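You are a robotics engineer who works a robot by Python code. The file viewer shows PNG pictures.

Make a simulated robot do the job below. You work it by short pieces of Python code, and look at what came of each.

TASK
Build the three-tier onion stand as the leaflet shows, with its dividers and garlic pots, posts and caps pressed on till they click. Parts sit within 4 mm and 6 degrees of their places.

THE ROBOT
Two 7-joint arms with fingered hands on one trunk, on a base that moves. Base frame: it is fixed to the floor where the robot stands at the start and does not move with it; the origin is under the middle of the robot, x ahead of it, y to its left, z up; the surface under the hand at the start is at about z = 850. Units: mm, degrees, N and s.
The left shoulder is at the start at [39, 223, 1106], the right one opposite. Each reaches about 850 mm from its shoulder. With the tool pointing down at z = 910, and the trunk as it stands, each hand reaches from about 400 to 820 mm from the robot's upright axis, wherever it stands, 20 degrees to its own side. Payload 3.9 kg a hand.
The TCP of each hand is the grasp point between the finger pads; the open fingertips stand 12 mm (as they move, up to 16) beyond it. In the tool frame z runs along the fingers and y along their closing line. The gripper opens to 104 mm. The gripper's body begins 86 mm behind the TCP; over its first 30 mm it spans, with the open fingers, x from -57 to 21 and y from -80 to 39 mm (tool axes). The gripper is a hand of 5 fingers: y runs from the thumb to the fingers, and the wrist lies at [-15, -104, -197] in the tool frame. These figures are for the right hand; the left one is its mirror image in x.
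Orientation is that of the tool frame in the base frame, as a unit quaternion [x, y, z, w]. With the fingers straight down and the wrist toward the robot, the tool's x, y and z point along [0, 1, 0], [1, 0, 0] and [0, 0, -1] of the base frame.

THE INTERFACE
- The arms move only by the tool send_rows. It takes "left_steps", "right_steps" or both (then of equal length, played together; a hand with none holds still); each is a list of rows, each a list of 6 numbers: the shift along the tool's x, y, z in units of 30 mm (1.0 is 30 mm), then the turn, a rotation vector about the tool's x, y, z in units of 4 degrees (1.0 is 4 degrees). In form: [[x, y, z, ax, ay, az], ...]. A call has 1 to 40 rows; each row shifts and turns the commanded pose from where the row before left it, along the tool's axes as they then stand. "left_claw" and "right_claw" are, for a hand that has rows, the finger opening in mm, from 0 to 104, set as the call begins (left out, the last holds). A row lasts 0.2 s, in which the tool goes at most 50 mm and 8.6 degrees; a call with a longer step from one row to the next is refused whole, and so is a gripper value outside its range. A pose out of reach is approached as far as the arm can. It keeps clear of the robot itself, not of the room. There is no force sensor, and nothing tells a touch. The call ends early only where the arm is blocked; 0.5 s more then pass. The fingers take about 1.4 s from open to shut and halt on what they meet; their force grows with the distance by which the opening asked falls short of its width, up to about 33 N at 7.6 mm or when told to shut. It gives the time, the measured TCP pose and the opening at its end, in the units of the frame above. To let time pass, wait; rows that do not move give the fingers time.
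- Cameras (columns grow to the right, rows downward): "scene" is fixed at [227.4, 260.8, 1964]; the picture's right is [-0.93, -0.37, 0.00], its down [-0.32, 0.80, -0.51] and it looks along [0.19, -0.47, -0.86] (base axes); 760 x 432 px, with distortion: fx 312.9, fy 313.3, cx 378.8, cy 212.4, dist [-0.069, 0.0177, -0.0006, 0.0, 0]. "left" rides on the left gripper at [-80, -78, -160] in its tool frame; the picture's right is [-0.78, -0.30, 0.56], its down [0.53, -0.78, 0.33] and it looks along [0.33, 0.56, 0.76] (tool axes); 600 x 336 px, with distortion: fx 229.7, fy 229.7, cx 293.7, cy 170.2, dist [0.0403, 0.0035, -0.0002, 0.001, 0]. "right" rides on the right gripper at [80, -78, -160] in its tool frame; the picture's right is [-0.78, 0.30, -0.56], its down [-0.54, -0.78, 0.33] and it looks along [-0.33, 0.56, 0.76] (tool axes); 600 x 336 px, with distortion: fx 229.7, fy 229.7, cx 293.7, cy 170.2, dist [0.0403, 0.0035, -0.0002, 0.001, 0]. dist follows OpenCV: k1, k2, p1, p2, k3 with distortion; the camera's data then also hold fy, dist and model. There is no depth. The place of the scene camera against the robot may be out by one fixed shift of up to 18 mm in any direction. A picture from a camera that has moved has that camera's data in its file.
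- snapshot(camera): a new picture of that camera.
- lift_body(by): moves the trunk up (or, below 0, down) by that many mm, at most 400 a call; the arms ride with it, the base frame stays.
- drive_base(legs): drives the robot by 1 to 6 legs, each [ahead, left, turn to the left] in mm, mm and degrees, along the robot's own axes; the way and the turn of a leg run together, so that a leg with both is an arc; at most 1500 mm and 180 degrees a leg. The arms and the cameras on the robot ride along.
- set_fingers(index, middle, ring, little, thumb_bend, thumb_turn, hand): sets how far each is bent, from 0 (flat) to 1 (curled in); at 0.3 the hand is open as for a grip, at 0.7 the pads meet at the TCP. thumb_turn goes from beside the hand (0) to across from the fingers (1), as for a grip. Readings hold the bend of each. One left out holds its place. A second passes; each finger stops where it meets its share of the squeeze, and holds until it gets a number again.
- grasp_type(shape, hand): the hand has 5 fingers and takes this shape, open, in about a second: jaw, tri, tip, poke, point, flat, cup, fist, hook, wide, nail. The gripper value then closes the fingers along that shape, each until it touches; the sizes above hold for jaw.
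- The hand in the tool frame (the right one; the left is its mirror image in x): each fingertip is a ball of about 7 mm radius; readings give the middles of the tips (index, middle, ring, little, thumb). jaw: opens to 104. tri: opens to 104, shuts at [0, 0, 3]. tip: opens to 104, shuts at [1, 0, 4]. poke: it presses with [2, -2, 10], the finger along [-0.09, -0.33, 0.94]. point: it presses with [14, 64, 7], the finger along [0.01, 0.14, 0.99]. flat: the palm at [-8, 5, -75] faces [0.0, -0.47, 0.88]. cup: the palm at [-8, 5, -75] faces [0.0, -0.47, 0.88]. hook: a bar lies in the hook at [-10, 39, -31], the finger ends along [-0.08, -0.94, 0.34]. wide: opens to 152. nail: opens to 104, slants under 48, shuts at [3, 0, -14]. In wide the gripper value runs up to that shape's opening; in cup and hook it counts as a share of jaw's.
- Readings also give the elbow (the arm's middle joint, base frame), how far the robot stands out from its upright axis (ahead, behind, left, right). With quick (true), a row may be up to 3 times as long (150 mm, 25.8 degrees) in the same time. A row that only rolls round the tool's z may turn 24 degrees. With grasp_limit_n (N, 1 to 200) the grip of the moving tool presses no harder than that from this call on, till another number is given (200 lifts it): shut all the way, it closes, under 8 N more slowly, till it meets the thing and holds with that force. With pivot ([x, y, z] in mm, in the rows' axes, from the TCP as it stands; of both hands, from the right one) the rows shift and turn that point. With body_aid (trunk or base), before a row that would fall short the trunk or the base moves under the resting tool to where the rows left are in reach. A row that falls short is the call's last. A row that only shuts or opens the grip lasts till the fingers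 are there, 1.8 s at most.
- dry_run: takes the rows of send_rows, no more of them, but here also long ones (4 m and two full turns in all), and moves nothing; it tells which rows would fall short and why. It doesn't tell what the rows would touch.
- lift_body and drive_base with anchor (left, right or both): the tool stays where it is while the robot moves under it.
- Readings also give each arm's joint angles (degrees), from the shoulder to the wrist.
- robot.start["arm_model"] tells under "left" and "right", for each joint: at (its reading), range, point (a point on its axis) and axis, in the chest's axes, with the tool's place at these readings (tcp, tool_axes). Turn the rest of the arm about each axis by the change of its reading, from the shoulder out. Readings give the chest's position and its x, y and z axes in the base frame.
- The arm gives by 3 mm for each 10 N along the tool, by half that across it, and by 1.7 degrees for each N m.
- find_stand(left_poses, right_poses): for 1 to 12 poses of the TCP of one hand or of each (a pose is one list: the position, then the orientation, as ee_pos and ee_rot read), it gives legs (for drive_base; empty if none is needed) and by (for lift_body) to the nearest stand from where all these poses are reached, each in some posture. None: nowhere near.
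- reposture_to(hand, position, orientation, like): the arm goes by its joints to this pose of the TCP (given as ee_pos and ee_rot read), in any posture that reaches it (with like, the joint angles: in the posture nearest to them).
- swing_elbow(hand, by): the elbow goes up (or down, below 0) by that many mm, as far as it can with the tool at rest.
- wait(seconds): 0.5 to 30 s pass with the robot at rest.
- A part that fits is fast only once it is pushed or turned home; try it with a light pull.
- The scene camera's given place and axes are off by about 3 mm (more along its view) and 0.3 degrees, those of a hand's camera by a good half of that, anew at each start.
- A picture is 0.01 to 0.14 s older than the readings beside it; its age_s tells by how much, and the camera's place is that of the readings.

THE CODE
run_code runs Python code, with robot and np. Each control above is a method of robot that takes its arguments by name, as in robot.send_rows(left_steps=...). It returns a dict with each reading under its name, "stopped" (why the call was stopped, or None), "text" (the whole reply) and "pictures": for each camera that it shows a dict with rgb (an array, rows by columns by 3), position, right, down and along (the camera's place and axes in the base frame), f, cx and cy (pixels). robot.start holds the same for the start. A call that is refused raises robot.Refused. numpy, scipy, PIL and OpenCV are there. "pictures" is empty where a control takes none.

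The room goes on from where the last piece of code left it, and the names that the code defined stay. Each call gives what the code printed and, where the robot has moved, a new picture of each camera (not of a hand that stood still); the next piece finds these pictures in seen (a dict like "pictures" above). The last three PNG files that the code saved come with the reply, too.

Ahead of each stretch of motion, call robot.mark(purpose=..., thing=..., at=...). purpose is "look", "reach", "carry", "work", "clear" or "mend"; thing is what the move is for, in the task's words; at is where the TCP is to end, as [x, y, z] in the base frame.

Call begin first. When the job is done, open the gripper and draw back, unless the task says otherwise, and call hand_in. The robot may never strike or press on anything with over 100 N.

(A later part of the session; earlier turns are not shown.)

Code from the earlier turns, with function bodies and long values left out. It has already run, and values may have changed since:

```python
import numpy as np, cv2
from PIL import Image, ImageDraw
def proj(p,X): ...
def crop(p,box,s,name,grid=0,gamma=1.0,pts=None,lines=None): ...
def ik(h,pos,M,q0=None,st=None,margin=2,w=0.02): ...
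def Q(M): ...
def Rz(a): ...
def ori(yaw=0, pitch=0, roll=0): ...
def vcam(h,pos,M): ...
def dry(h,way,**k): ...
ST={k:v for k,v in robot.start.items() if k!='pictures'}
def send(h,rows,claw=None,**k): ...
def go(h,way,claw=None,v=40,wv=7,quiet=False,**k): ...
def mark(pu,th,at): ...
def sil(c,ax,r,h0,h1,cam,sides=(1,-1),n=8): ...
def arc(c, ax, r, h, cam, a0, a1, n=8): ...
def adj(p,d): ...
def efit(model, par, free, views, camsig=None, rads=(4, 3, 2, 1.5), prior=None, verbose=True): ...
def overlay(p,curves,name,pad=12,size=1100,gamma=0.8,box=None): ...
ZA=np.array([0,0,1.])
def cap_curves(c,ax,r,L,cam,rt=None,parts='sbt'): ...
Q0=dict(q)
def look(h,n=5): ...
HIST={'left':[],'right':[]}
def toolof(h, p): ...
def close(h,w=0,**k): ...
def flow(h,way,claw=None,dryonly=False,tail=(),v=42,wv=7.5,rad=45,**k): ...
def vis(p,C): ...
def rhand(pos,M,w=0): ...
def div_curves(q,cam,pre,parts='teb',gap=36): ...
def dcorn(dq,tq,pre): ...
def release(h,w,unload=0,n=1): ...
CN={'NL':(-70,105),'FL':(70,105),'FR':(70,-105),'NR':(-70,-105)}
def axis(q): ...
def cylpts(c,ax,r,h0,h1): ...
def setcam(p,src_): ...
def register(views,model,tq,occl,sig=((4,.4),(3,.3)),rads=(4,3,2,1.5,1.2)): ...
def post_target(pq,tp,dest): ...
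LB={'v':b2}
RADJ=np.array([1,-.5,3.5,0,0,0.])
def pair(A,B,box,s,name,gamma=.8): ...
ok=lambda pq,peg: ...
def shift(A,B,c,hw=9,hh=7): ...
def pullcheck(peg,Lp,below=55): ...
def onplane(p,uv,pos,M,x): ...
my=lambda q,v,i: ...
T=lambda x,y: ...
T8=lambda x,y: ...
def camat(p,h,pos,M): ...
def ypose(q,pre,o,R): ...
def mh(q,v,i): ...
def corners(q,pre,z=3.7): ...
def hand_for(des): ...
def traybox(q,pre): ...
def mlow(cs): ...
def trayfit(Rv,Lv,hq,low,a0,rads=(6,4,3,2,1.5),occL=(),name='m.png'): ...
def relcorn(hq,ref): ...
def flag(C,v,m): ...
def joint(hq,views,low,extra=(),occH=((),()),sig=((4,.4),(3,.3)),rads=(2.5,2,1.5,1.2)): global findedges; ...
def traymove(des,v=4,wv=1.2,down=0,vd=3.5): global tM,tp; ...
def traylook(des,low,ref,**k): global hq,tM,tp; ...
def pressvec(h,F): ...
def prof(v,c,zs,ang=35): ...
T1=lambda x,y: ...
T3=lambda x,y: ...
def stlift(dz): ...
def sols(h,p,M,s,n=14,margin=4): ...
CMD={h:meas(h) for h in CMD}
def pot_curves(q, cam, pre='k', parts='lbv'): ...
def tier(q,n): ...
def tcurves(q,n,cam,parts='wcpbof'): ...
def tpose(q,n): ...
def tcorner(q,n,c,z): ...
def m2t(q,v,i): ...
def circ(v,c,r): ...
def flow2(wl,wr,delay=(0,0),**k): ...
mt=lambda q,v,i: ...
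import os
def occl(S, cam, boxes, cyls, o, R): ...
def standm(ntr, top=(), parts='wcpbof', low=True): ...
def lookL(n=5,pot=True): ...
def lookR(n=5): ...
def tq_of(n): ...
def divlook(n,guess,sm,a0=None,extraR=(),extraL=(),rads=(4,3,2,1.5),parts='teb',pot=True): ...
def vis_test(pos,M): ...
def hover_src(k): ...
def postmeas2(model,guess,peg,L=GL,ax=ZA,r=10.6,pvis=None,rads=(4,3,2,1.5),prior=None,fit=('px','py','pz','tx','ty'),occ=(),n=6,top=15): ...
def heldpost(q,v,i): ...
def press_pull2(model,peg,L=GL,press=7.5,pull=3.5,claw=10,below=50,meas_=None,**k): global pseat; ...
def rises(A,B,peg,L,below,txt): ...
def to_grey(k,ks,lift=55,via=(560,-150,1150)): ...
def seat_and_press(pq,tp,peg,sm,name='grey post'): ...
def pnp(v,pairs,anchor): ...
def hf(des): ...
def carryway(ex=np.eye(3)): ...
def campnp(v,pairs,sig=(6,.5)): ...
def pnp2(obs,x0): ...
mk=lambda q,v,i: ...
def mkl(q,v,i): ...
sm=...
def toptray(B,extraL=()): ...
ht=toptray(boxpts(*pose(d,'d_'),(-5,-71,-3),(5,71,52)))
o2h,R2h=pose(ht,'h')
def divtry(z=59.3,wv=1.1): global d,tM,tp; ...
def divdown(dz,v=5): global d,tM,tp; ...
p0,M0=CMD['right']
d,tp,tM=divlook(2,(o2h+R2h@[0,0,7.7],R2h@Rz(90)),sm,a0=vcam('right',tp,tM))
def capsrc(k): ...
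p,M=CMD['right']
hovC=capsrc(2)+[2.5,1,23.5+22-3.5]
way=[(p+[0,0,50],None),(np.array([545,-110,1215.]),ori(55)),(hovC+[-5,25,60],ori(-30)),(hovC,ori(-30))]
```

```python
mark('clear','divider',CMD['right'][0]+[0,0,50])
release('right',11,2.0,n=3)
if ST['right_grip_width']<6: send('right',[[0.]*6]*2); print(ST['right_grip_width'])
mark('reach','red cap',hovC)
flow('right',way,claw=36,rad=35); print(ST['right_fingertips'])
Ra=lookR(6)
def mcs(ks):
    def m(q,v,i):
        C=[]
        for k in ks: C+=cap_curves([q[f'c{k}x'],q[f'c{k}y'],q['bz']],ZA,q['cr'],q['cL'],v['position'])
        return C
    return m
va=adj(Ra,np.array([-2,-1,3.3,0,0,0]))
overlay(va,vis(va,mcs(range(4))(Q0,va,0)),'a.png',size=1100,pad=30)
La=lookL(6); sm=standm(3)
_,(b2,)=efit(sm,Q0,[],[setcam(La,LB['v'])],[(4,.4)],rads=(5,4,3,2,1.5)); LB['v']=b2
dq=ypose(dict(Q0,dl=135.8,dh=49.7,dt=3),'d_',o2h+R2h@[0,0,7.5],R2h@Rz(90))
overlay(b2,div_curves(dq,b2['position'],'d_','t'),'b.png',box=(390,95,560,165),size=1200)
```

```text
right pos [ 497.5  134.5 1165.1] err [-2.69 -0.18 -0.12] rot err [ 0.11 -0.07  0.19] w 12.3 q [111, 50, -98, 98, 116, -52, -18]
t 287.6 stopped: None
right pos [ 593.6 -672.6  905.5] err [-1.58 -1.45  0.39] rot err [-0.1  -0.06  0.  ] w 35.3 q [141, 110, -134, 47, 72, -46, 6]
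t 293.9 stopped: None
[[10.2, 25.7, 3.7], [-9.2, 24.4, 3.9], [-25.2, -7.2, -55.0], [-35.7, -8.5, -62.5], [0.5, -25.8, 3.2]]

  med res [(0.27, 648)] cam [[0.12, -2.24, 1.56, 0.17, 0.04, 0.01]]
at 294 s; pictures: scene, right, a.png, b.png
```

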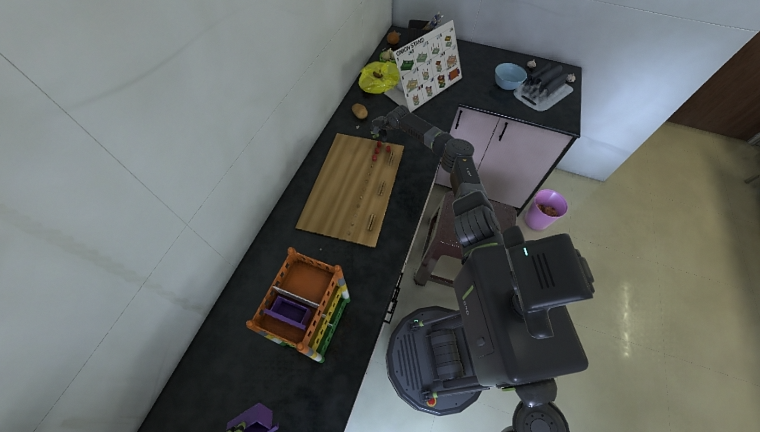

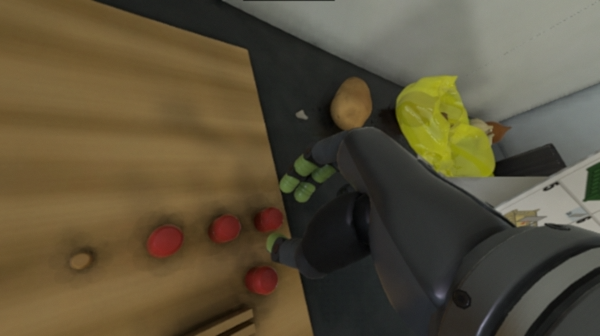

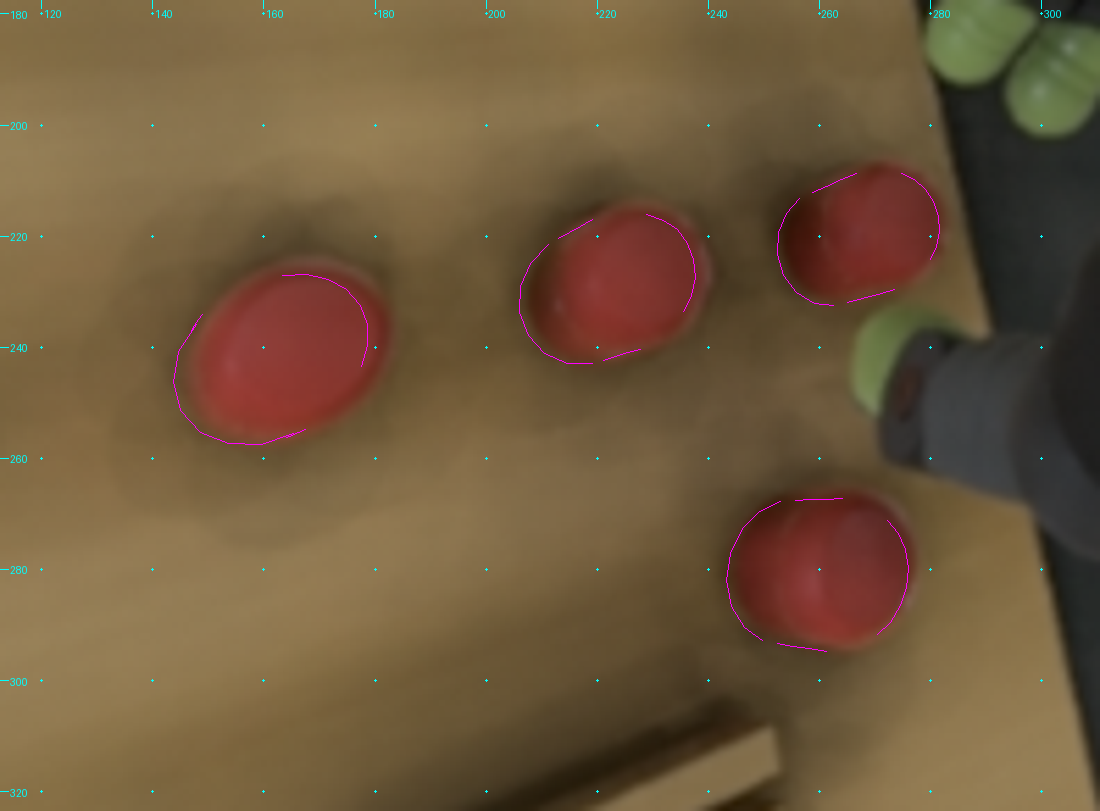

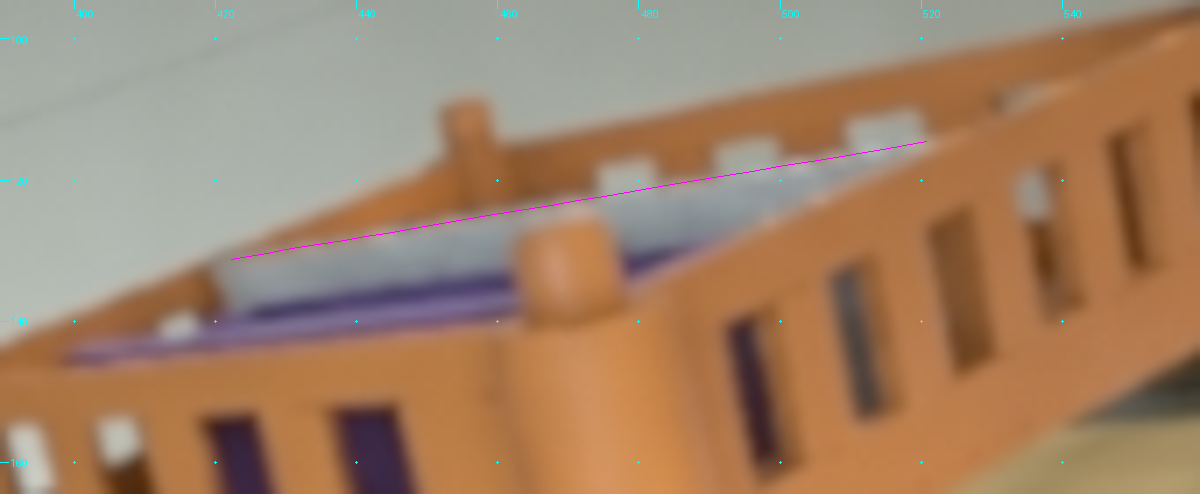

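```python
def cap_curves(c,ax,r,L,cam,rt=None,parts='sbt'):
    c=np.array(c,float); C=[]
    if 's' in parts: C+=sil(c,ax,r,3,L-4,cam,n=4)
    if 'b' in parts: C.append(arc(c,ax,r,0,cam,-75,75,10))
    if 't' in parts: C.append(arc(c,ax,rt or r-0.6,L,cam,105,255,12))
    return C
fr=[f'c{k}{a}' for k in range(4) for a in 'xy']+['cr','cL']
qc,_=efit(mcs(range(4)),Q0,fr,[va],rads=(4,3,2,1.5))
overlay(va,vis(va,mcs(range(4))(qc,va,0)),'a.png',size=1100,pad=20)
print(toolof('right',va)[0]-CMD['right'][0])
```

```text
c0x=582.37(0.14) c0y=-588.80(0.14) c1x=587.79(0.15) c1y=-631.20(0.21) c2x=593.51(0.19) c2y=-673.41(0.27) c3x=544.15(0.13) c3y=-661.32(0.27) cr=10.28(0.09) cL=20.75(0.60)
  med res [(0.31, 116)] cam []
[-2.53 -2.72  3.24]
at 294 s; pictures: a.png
```

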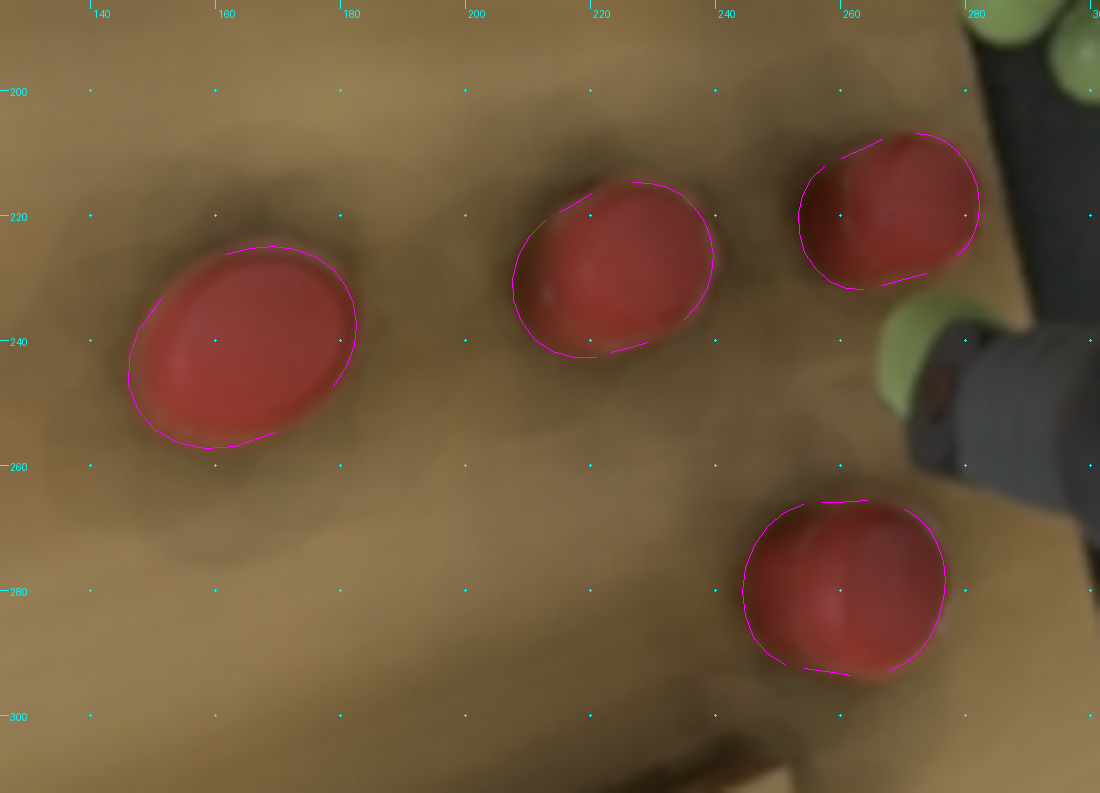

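```python
cand=[(i,p['ee'][0].round().tolist()) for i,p in enumerate(HIST['right']) if p['ee'][0][1]<-550]; print(cand)
p=HIST['right'][cand[2][0]]; crop(p,(185,275,305,336),10,'a.png',grid=10,gamma=.75)
p=HIST['right'][55]; crop(p,(315,260,395,336),12,'b.png',grid=10,gamma=.7)
p=HIST['right'][0]; crop(p,(0,0,600,336),2,'c.png',grid=20,gamma=.7)
```

```text
[(0, [514.0, -614.0, 932.0]), (1, [514.0, -616.0, 901.0]), (70, [639.0, -588.0, 944.0]), (71, [643.0, -586.0, 905.0]), (72, [644.0, -588.0, 947.0]), (87, [594.0, -673.0, 906.0])]
at 294 s; pictures: a.png, b.png, c.png
```

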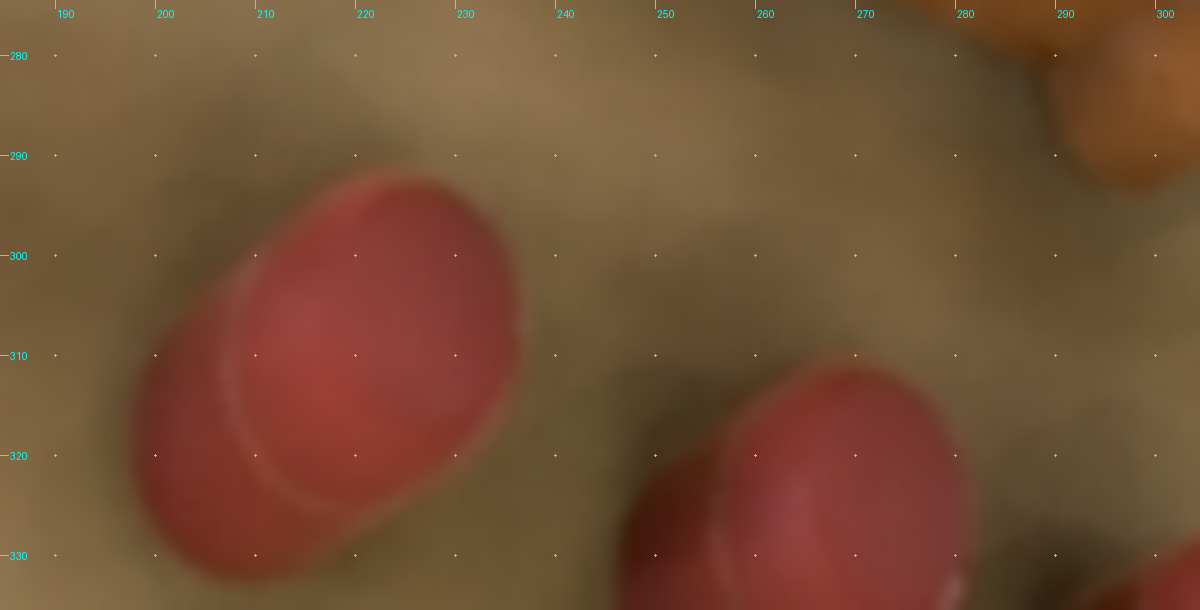

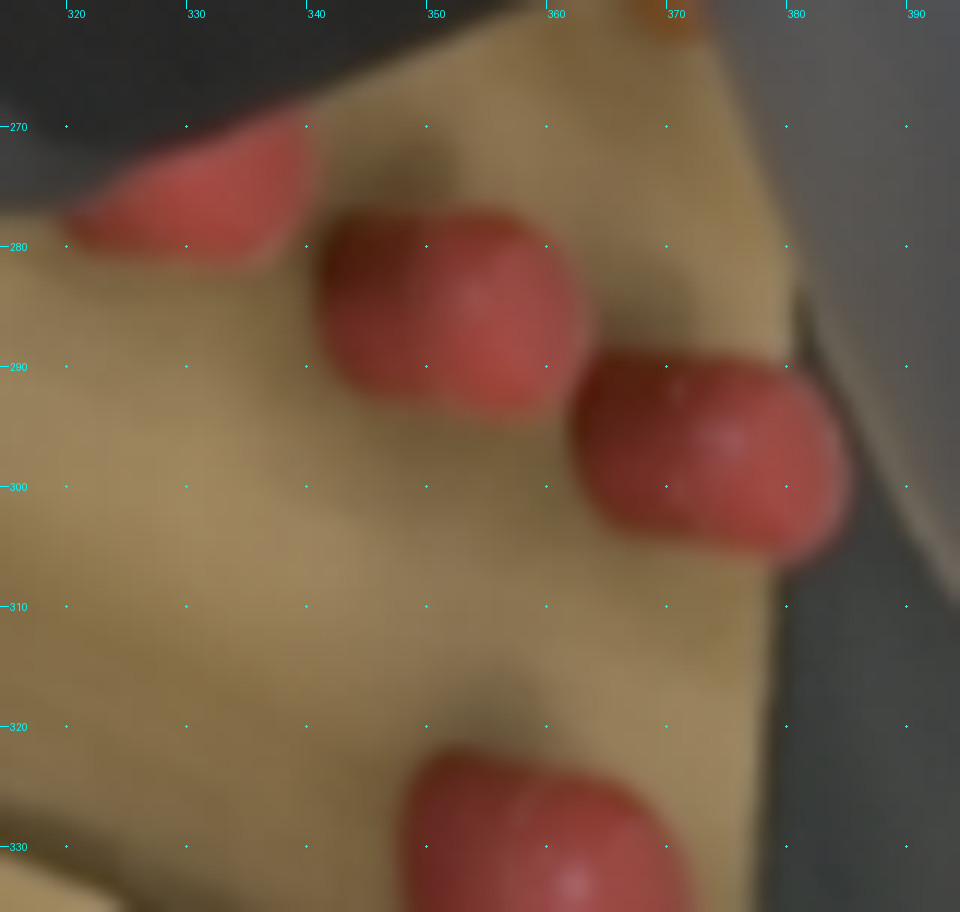

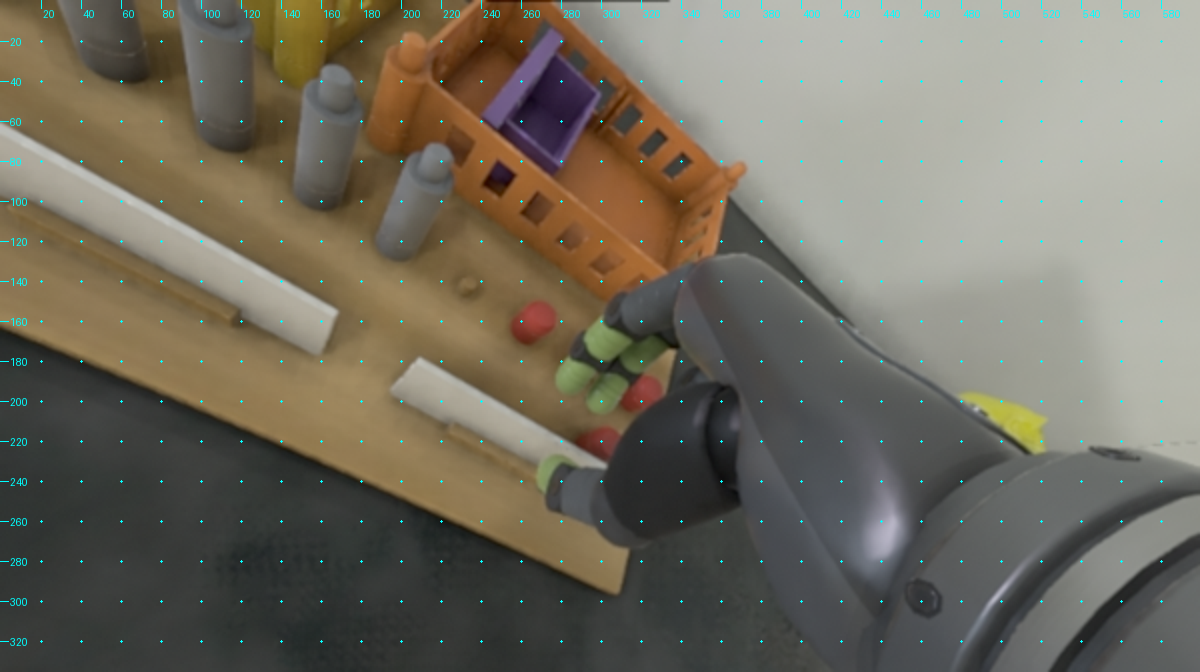

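```python
CL=21.5; CRr=10.4; CZ=15.3; VOFF=np.array([-1.2,1.0,5.0])
def grip_cap(c,off,w=12.5):
    g=np.array(c)+[0,0,CZ]+CMD['right'][1]@[0,-1,0]-off
    mark('reach','red cap',g)
    go('right',[(g+[0,0,7],None,14),(g,None)],quiet=True)
    close('right',w)
def carry_cap(peg,yaw=45,via=()):
    p=CMD['right'][0]; tgt=peg+[0,0,22+CZ]-VOFF
    way=[(p+[0,0,50],None)]+[(np.array(v,float),ori(y)) for v,y in via]+[(tgt+[0,0,26],ori(yaw)),(tgt,ori(yaw))]
    n,t=flow('right',way,dryonly=True)
    if not t.startswith('every'): print(t); return False
    mark('carry','red cap',tgt); flow('right',way,rad=35); print(ST['right_fingertips']); return True
def capviews(sm,guess,n=6):
    R_=lookR(n); L_=lookL(n)
    a=adj(R_,RADJ); b=setcam(L_,LB['v']); tp,tM=toolof('right',a)
    cy=cylpts(guess,ZA,CRr+3,-1,CL+3)
    a2,b2=register([a,b],sm,Q0,[[cy],[cy]+rhand(tp,tM,10)],rads=(5,4,3,2,1.5,1.2)); LB['v']=b2; LB['r']=a2
    return a2,b2
def capshow(c,ax,sm,name='m.png'):
    ims=[]
    for i,v in enumerate((LB['r'],LB['v'])):
        uv=proj(v,[c-[0,0,25],c+ax*CL]); m_=uv.mean(0); s=max(24,np.abs(uv[0]-uv[1]).max()/2+16)
        overlay(v,cap_curves(c,ax,CRr,CL,v['position'])+vis(v,sm(Q0,v,i)),'t.png',box=(int(m_[0]-s),int(m_[1]-s),int(m_[0]+s),int(m_[1]+s)),size=720); ims.append(Image.open('t.png').copy())
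    A,B=ims; W=Image.new('RGB',(A.width+B.width,max(A.height,B.height))); W.paste(A,(0,0)); W.paste(B,(A.width,0)); os.remove('t.png'); W.save(name)
off=toolof('right',va)[0]-CMD['right'][0]
peg=tcorner(Q0,2,'FL',58.7)
grip_cap([qc['c2x'],qc['c2y'],Q0['bz']],off)
if carry_cap(peg,via=[((570,-330,1130),5),((565,-40,1232),35)]):
    guess=CMD['right'][0]+VOFF+CMD['right'][1]@[-1.5,.8,CZ]
    capviews(sm,guess); tp,tM=toolof('right',LB['r']); print(tp-CMD['right'][0])
    capshow(tp+tM@[-1.5,.8,CZ],ZA,sm)
```

```text
right pos [ 593.  -670.   876.7] err [-2.18  0.18  1.53] rot err [-0.1  -0.06  0.  ] w 16.0 q [147, 110, -143, 44, 74, -42, 4]
t 296.6 stopped: None
[[9.0, 12.8, 1.6], [-11.1, 13.5, 2.2], [-24.8, -6.7, -61.2], [-35.5, -6.9, -66.1], [1.5, -11.3, 1.9]]
right pos [ 568.8  242.2 1202.6] err [-3.43 -1.43  0.1 ] rot err [-0.19 -0.17  0.18] w 15.9 q [114, 22, -99, 70, 90, -67, 36]
t 303.5 stopped: None
[[8.7, 12.6, 3.3], [-8.6, 14.4, 3.5], [-24.3, -4.9, -65.1], [-37.3, -4.8, -71.1], [0.8, -12.3, 2.3]]

  med res [(0.22, 157), (0.27, 637)] cam [[3.27, 3.99, -0.3, -0.42, 0.25, -0.28], [-0.18, 2.57, -0.91, -0.12, -0.02, -0.0]]
[0.05 0.67 2.55]
at 304 s; pictures: scene, right, m.png
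```

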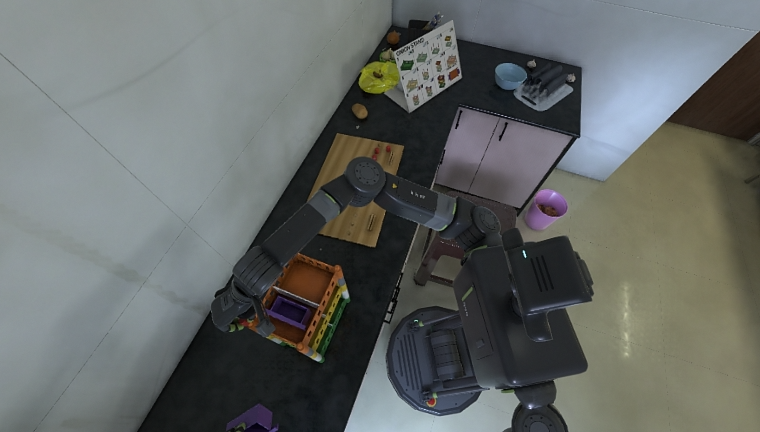

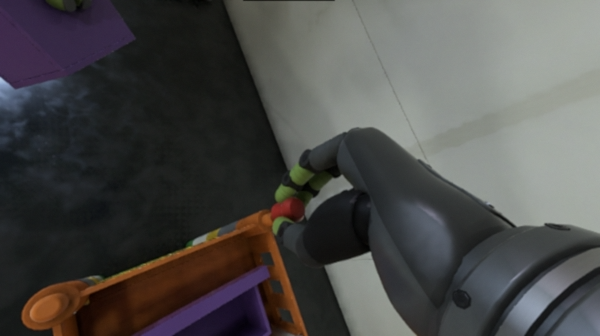

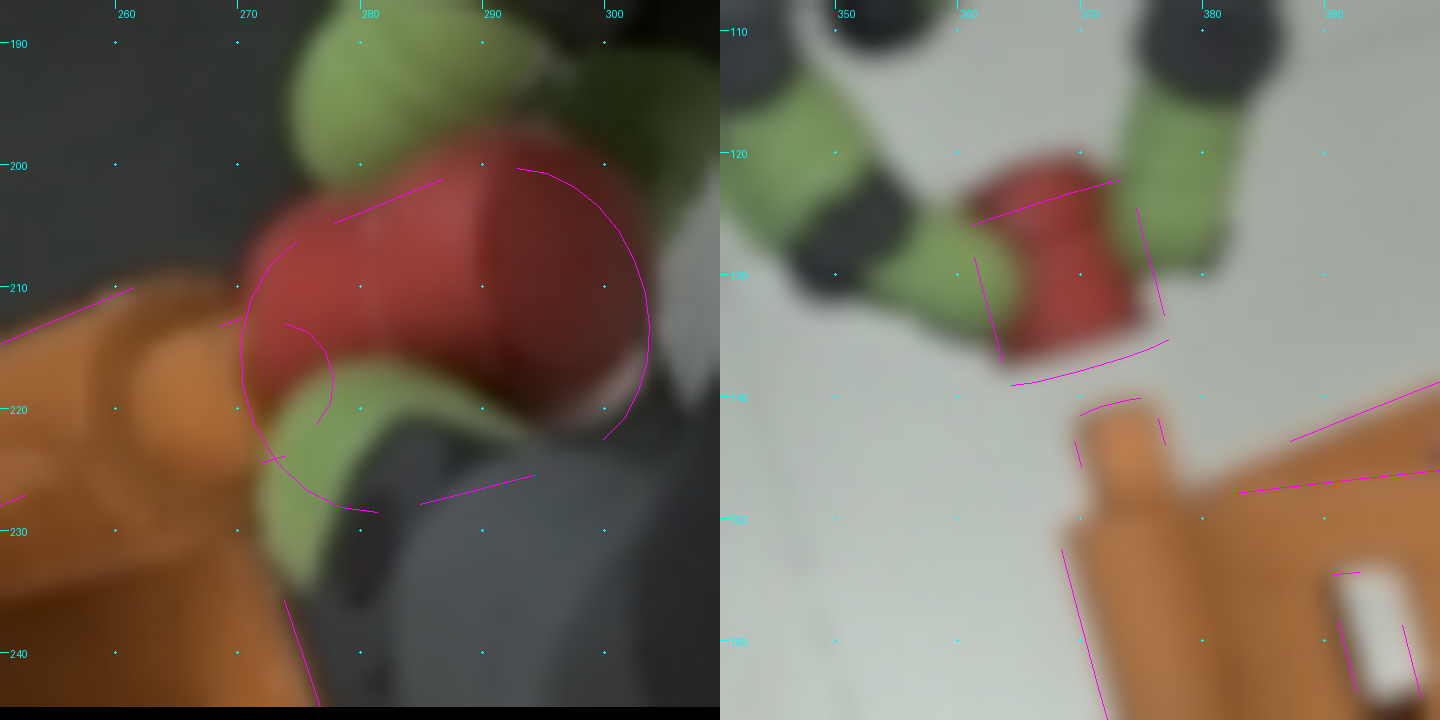

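```python
def padmask(v,grow=1):
    a=np.asarray(v['rgb'],np.float32); m=((a[...,1]>a[...,0]*1.04)&(a[...,1]>a[...,2]*1.25)).astype(np.uint8)
    m=cv2.dilate(m,np.ones((2*grow+1,2*grow+1),np.uint8)); q=dict(v); q['mask']=m; return q
def heldcap(q,v,i):
    c=np.array([q['px'],q['py'],q['pz']]); ax=axis(q); cam=v['position']; r=CRr-(q['dr'] if i else 0); L=q['pL']
    S=sil(c,ax,r,1.5,L-4,cam,n=10); C=[arc(c,ax,r,0,cam,-80,80,16)]
    if i==0: C+=S+[arc(c,ax,q['rt'],L,cam,-70,70,12),arc(c,ax,q['rt']+.3,L,cam,100,260,14)]
    else: C+=S+[arc(c,ax,8.5,L,cam,130,230,8)]
    return C
def capfit(guess,peg,sm,rads=(3,2.5,2,1.5),free=('px','py','pz','tx','ty'),ax=(0,0),tsig=3):
    a,b=LB['r'],LB['v']; tp,tM=toolof('right',a)
    a=padmask(a); th=np.zeros((336,600),np.uint8); cv2.fillPoly(th,[np.array([(276,221),(296,222),(304,222),(330,200),(340,260),(276,260)])],1); a['mask']|=th
    b=padmask(b)
    pq=dict(px=guess[0],py=guess[1],pz=guess[2],tx=ax[0],ty=ax[1],dr=0.5,pL=CL,rt=CRT)
    pq,_=efit(heldcap,pq,list(free),[a,b],rads=rads,prior={'tx':(ax[0],tsig),'ty':(ax[1],tsig)})
    c=np.array([pq['px'],pq['py'],pq['pz']])
    print('vis-cmd',tp-CMD['right'][0],'in tool',tM.T@(c-tp),np.degrees(tM.T@axis(pq))[:2],'REL peg',c-peg)
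    ims=[]
    for i,v in enumerate((a,b)):
        uv=proj(v,[c-[0,0,22],c+[0,0,CL]]); m_=uv.mean(0); s=max(20,np.abs(uv[0]-uv[1]).max()/2+12)
        overlay(v,heldcap(pq,v,i)+vis(v,sm(Q0,v,i)),'t.png',box=(int(m_[0]-s),int(m_[1]-s),int(m_[0]+s),int(m_[1]+s)),size=700); ims.append(Image.open('t.png').copy())
    A,B=ims; W=Image.new('RGB',(A.width+B.width,max(A.height,B.height))); W.paste(A,(0,0)); W.paste(B,(A.width,0)); os.remove('t.png'); W.save('m.png')
    return pq,tp
CRT=9.6
g0=tp+tM@[0,2,12.8]
pq,tp=capfit(g0,peg,sm,free=('px','py','pz','tx','ty','pL','rt'))
```

```text
px=572.40(0.34) py=245.53(0.24) pz=1193.41(0.24) tx=-5.00(1.05) ty=2.54(1.09) pL=22.64(0.36) rt=10.81(0.20)
  med res [(0.23, 24), (0.18, 25)] cam []
vis-cmd [0.05 0.67 2.55] in tool [ 0.88  1.05 11.62] [ 4.9 -2.3] REL peg [ 1.36  0.9  23.21]
at 304 s; pictures: m.png
```

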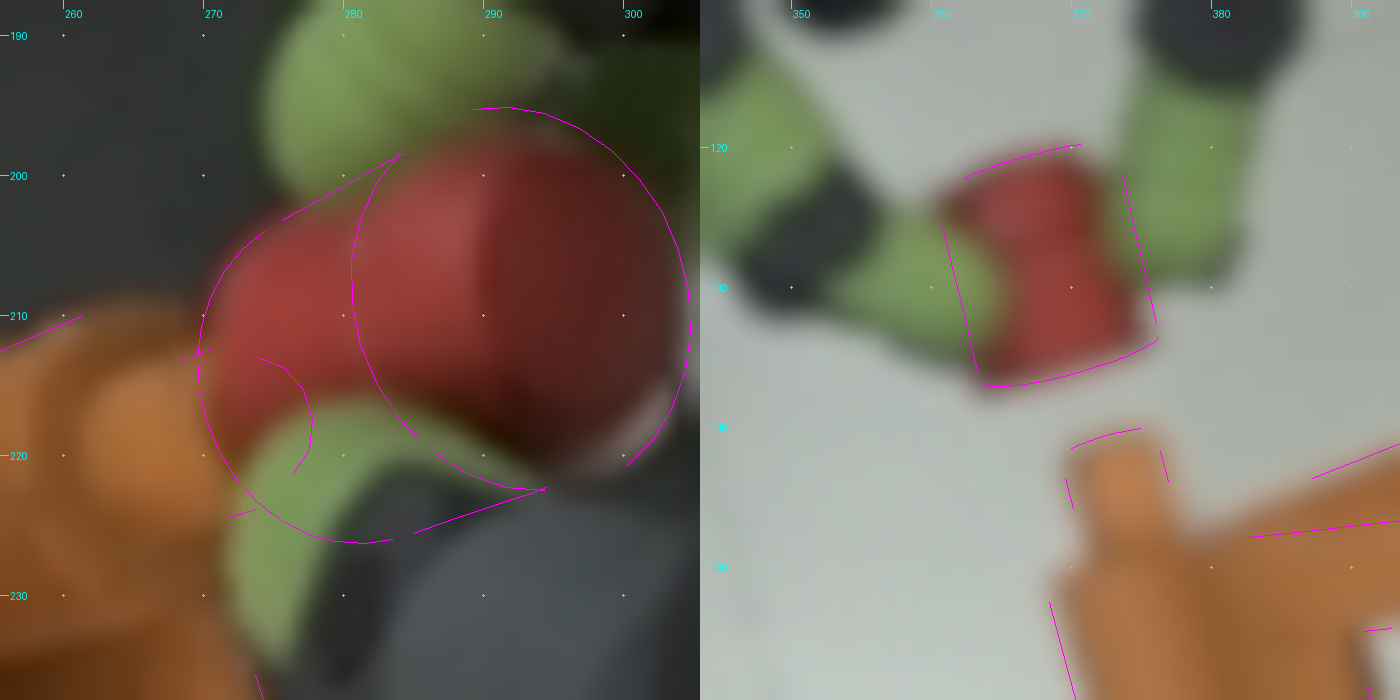

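```python
def heldcap(q,v,i):
    c=np.array([q['px'],q['py'],q['pz']]); ax=axis(q); cam=v['position']; r=10.3-(q['dr'] if i else 0)
    S=sil(c,ax,r,1.5,17,cam,n=10); C=[arc(c,ax,r,0,cam,-80,80,16)]
    if i==0: C+=S+[arc(c,ax,9.7,20.75,cam,100,260,16)]
    else: C+=S+[arc(c,ax,5,q['pL'],cam,120,240,6)]
    return C
CL=22.6
pq,tp=capfit(g0+[0,0,.5],peg,sm,free=('px','py','pz','tx','ty'))
```

```text
px=573.64(0.34) py=246.22(0.28) pz=1193.36(0.27) tx=-2.11(1.62) ty=2.36(1.06)
  med res [(0.29, 24), (0.37, 26)] cam []
vis-cmd [0.05 0.67 2.55] in tool [ 0.49  2.42 11.66] [ 2.75 -0.38] REL peg [ 2.6   1.59 23.16]
at 304 s; pictures: m.png
```

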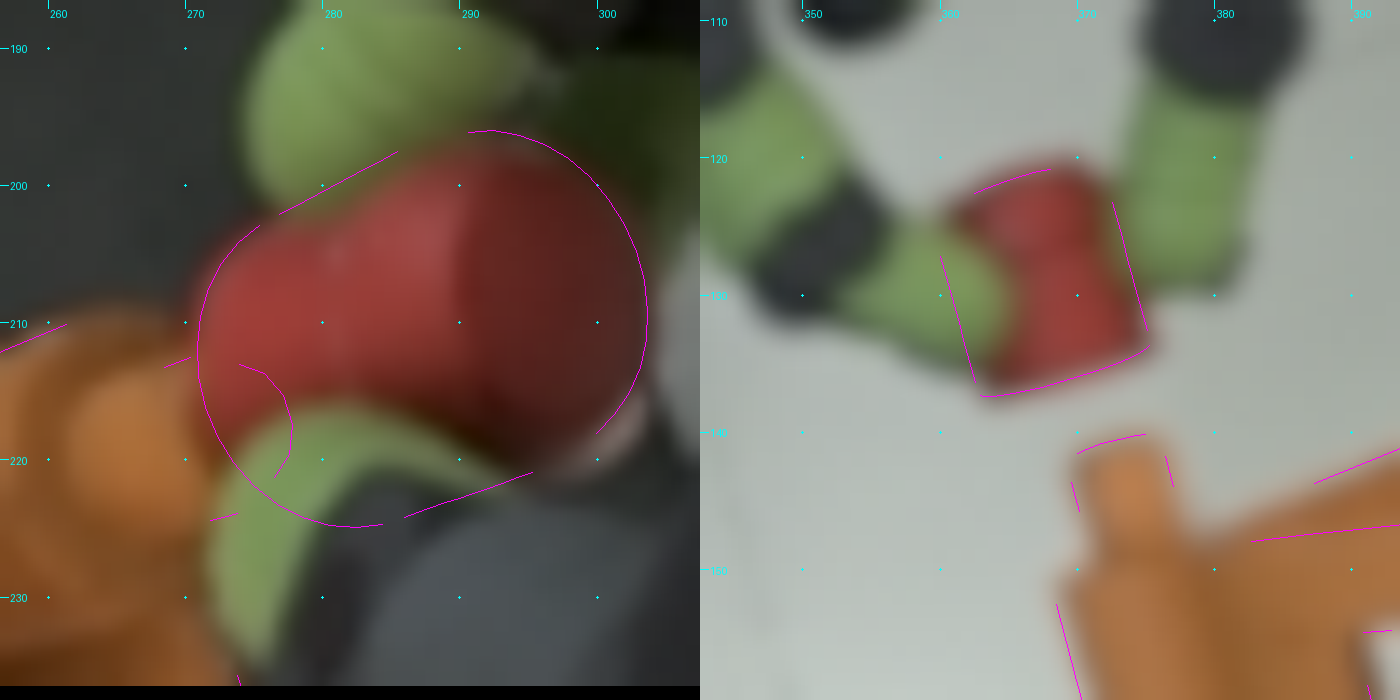

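```python
def insert_cap(pq,tp,peg,to=0.3):
    p1,M1=post_target(pq,tp,peg+[0,0,16.5])
    mark('work','red cap',p1-[0,0,16.5])
    go('right',[(p1,M1,4),(p1-[0,0,16.5-to],M1,3.3)],wv=1.5); print(ST['right_fingertips'])
pq.update(px=peg[0]+2.2,py=peg[1]+1.4,tx=-1.2,ty=1.4)
insert_cap(pq,tp,peg)
capviews(sm,peg+[0,0,1]); pq,tp=capfit(peg+[0,0,1],peg,sm)
```

```text
right pos [ 567.3  241.4 1182.3] err [-2.98 -0.55  2.69] rot err [-0.34 -0.15  0.23] w 16.2 q [112, 23, -99, 72, 89, -64, 37]
t 305.1 stopped: None
[[8.7, 12.6, 3.3], [-8.6, 14.4, 3.5], [-24.3, -4.9, -65.1], [-37.3, -4.8, -71.1], [0.8, -12.3, 2.3]]

  med res [(0.17, 130), (0.25, 622)] cam [[1.33, 4.87, -0.38, -0.44, 0.2, -0.21], [-0.43, -0.06, -0.09, 0.01, -0.03, 0.02]]
px=570.16(0.44) py=245.51(0.35) pz=1173.83(0.25) tx=1.02(1.82) ty=1.76(1.36)
  med res [(0.36, 21), (0.12, 20)] cam []
vis-cmd [-0.65  1.37  5.21] in tool [ 0.9  2.  11. ] [1.93 1.53] REL peg [-0.87  0.88  3.63]
at 305 s; pictures: scene, right, m.png
```

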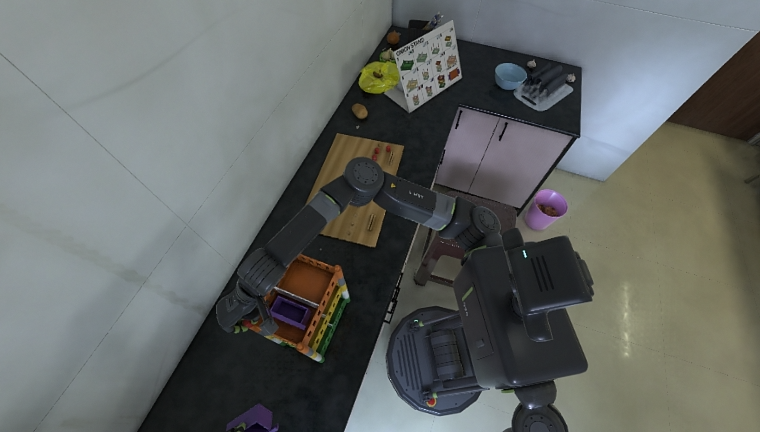

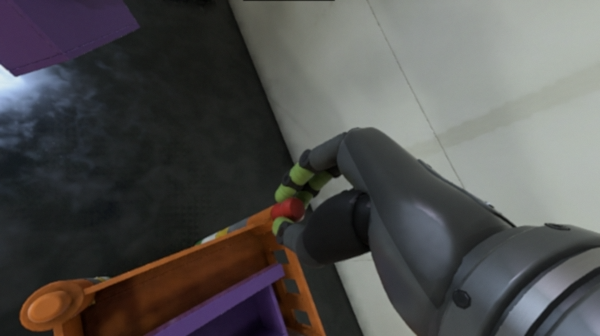

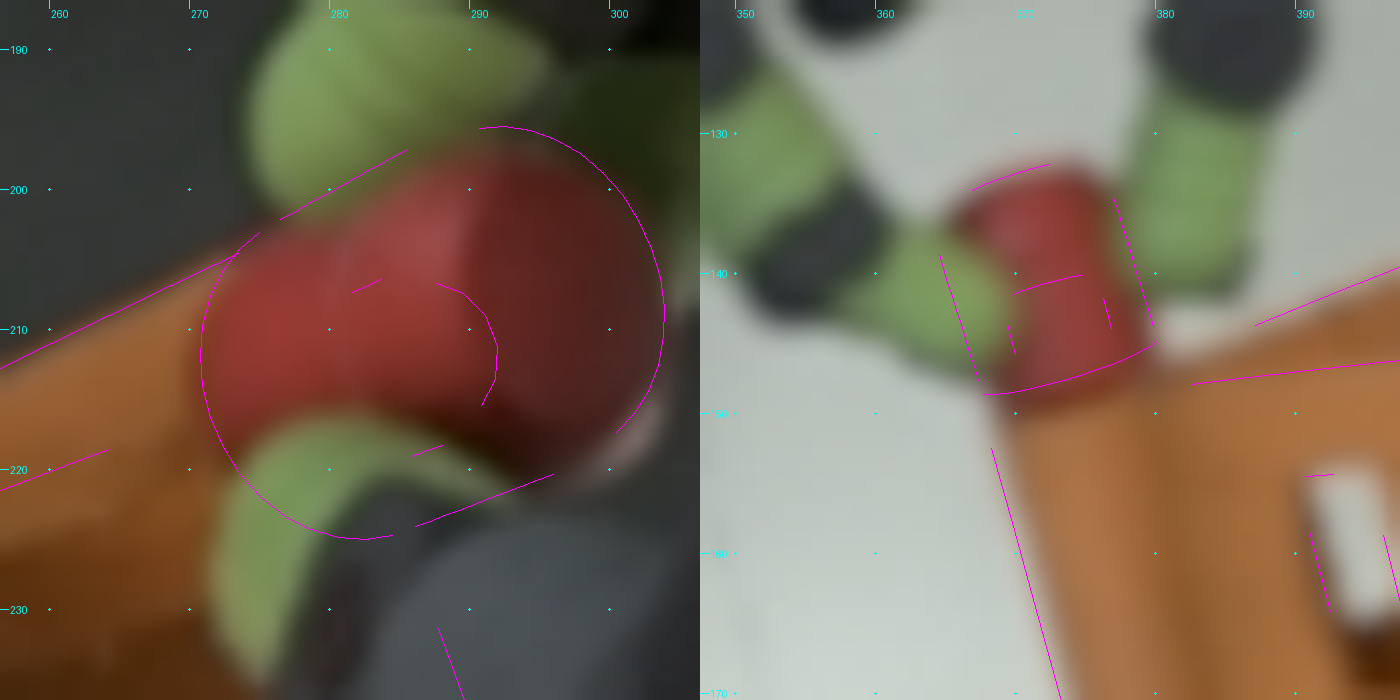

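```python
pseat=CMD['right'][0].copy(); L0=LB['v']
go('right',[(pseat+[0,0,-6.5],None,2.2)],claw=10); print(ST['right_fingertips'])
capviews(sm,peg); pq,tp=capfit(peg+[0,0,.5],peg,sm)
u=proj(L0,peg)[0].astype(int); pair(L0,LB['v'],(u[0]-22,u[1]-26,u[0]+22,u[1]+16),14,'a.png')
```

```text
right pos [ 568.8  242.5 1181.3] err [-1.48  0.55  8.19] rot err [ 0.29 -0.41  0.07] w 14.8 q [112, 24, -99, 73, 88, -64, 38]
t 306.2 stopped: None
[[8.2, 12.7, 3.0], [-8.8, 14.1, 3.6], [-24.3, -4.9, -65.1], [-37.3, -4.8, -71.1], [0.8, -12.3, 2.3]]

  med res [(0.17, 125), (0.28, 624)] cam [[1.26, 2.99, -1.03, -0.4, 0.22, -0.19], [-0.58, -0.6, 0.26, 0.04, -0.05, -0.02]]
px=570.29(0.38) py=245.10(0.36) pz=1172.30(0.34) tx=-0.38(1.82) ty=2.28(1.45)
  med res [(0.41, 23), (1.01, 22)] cam []
vis-cmd [-0.66  1.34  9.61] in tool [ 0.54  1.72 10.44] [3.42 1.5 ] REL peg [-0.75  0.47  2.1 ]
at 306 s; pictures: scene, m.png, a.png
```

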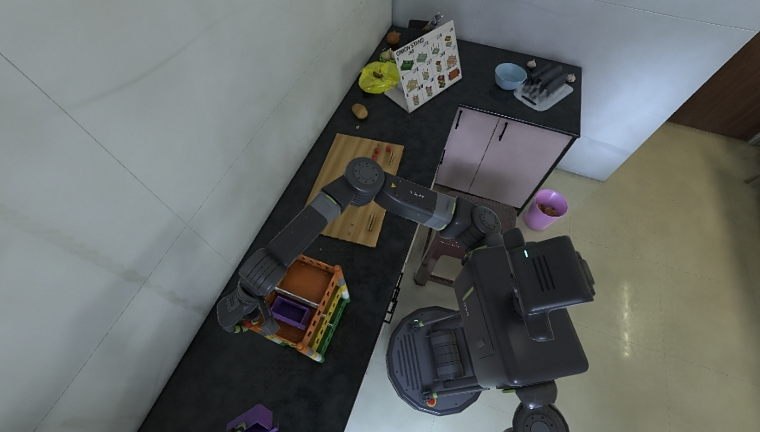

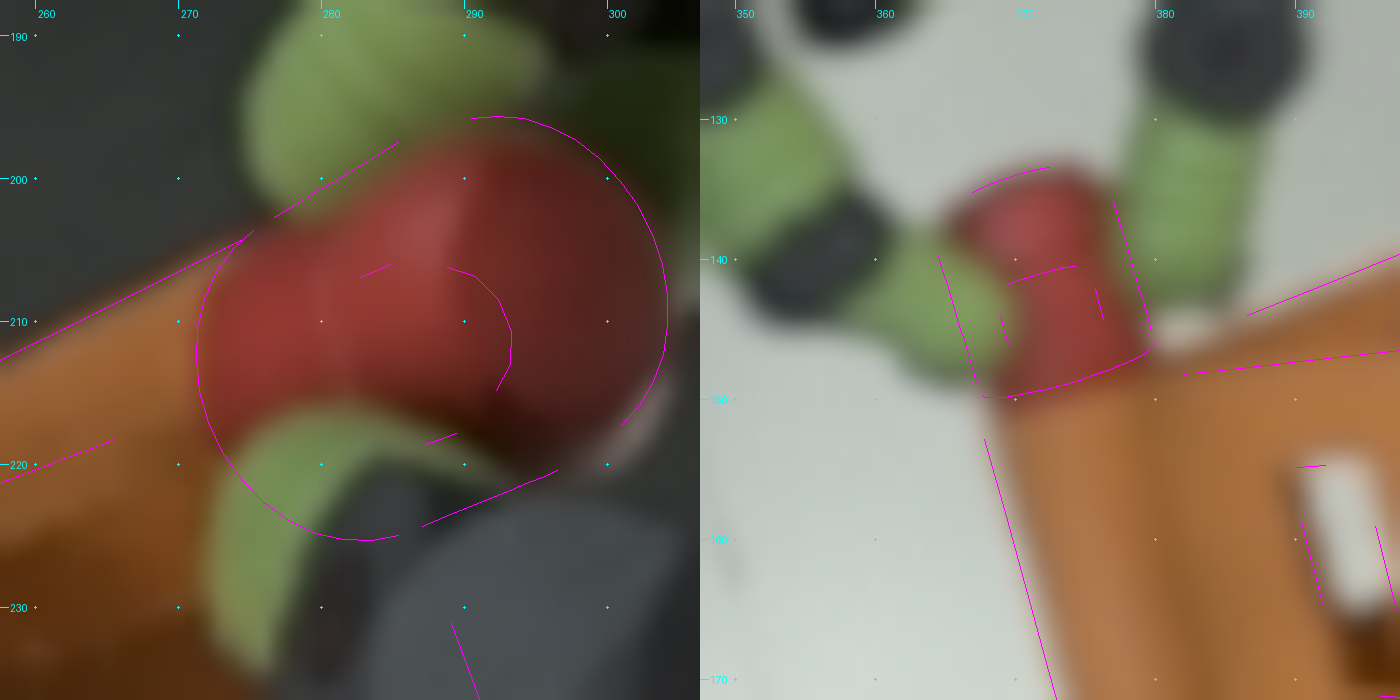

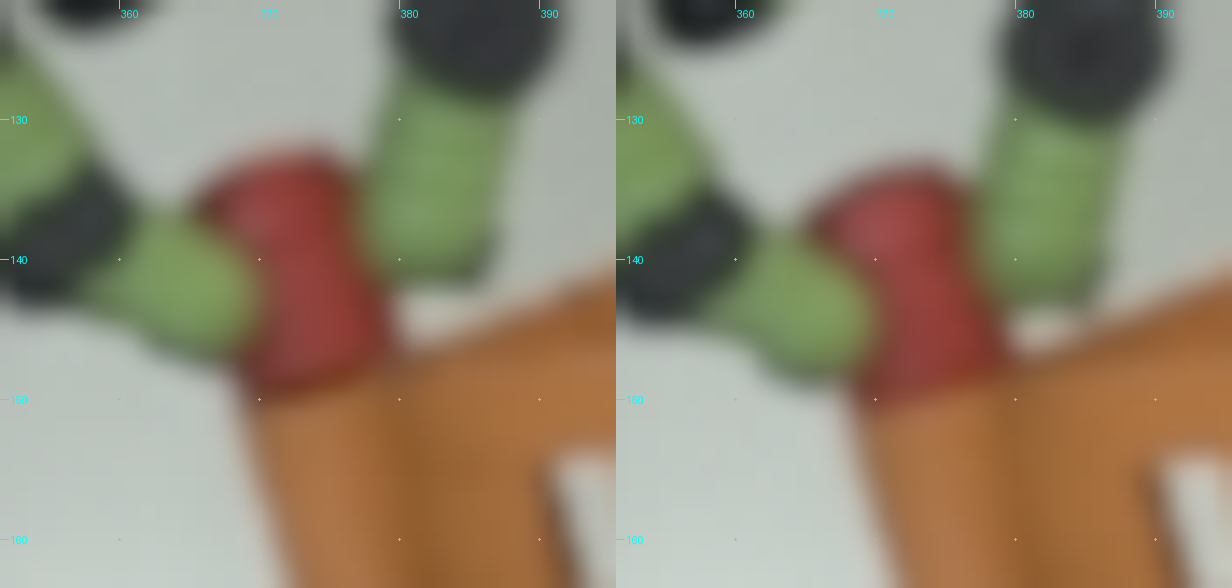

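```python
TOPH=0
def cappull(peg,pull=3.8):
    Lpre=LB['v']; Rpre=LB['r']
    go('right',[(pseat+[0,0,pull],None,3.5)])
    Lp=look('left',8); Rp=look('right',6)
    u=proj(Lpre,peg)[0].astype(int); w=proj(Rpre,peg)[0].astype(int); s=np.linalg.norm(proj(Lpre,peg+[0,0,1])[0]-proj(Lpre,peg)[0])
    pair(Lpre,Lp,(u[0]-28,u[1]-int(32*s),u[0]+28,u[1]+int(66*s)),int(800/(98*s)),'a.png'); pair(Rpre,Rp,(w[0]-55,w[1]-30,w[0]+35,w[1]+45),7,'b.png',.6)
    rises(Lpre,Lp,peg,24,0,'pull'); return Lp,Rp
Lp,Rp=cappull(peg)
```

```text
right pos [ 567.2  241.5 1181.7] err [-3.08 -0.45 -1.71] rot err [-0.24 -0.19 -0.03] w 14.3 q [112, 23, -99, 72, 88, -65, 38]
t 307.4 stopped: None
pull rise mm: top, joint, tray window [2.33, 2.59, 1.41]
at 307 s; pictures: scene, a.png, b.png
```

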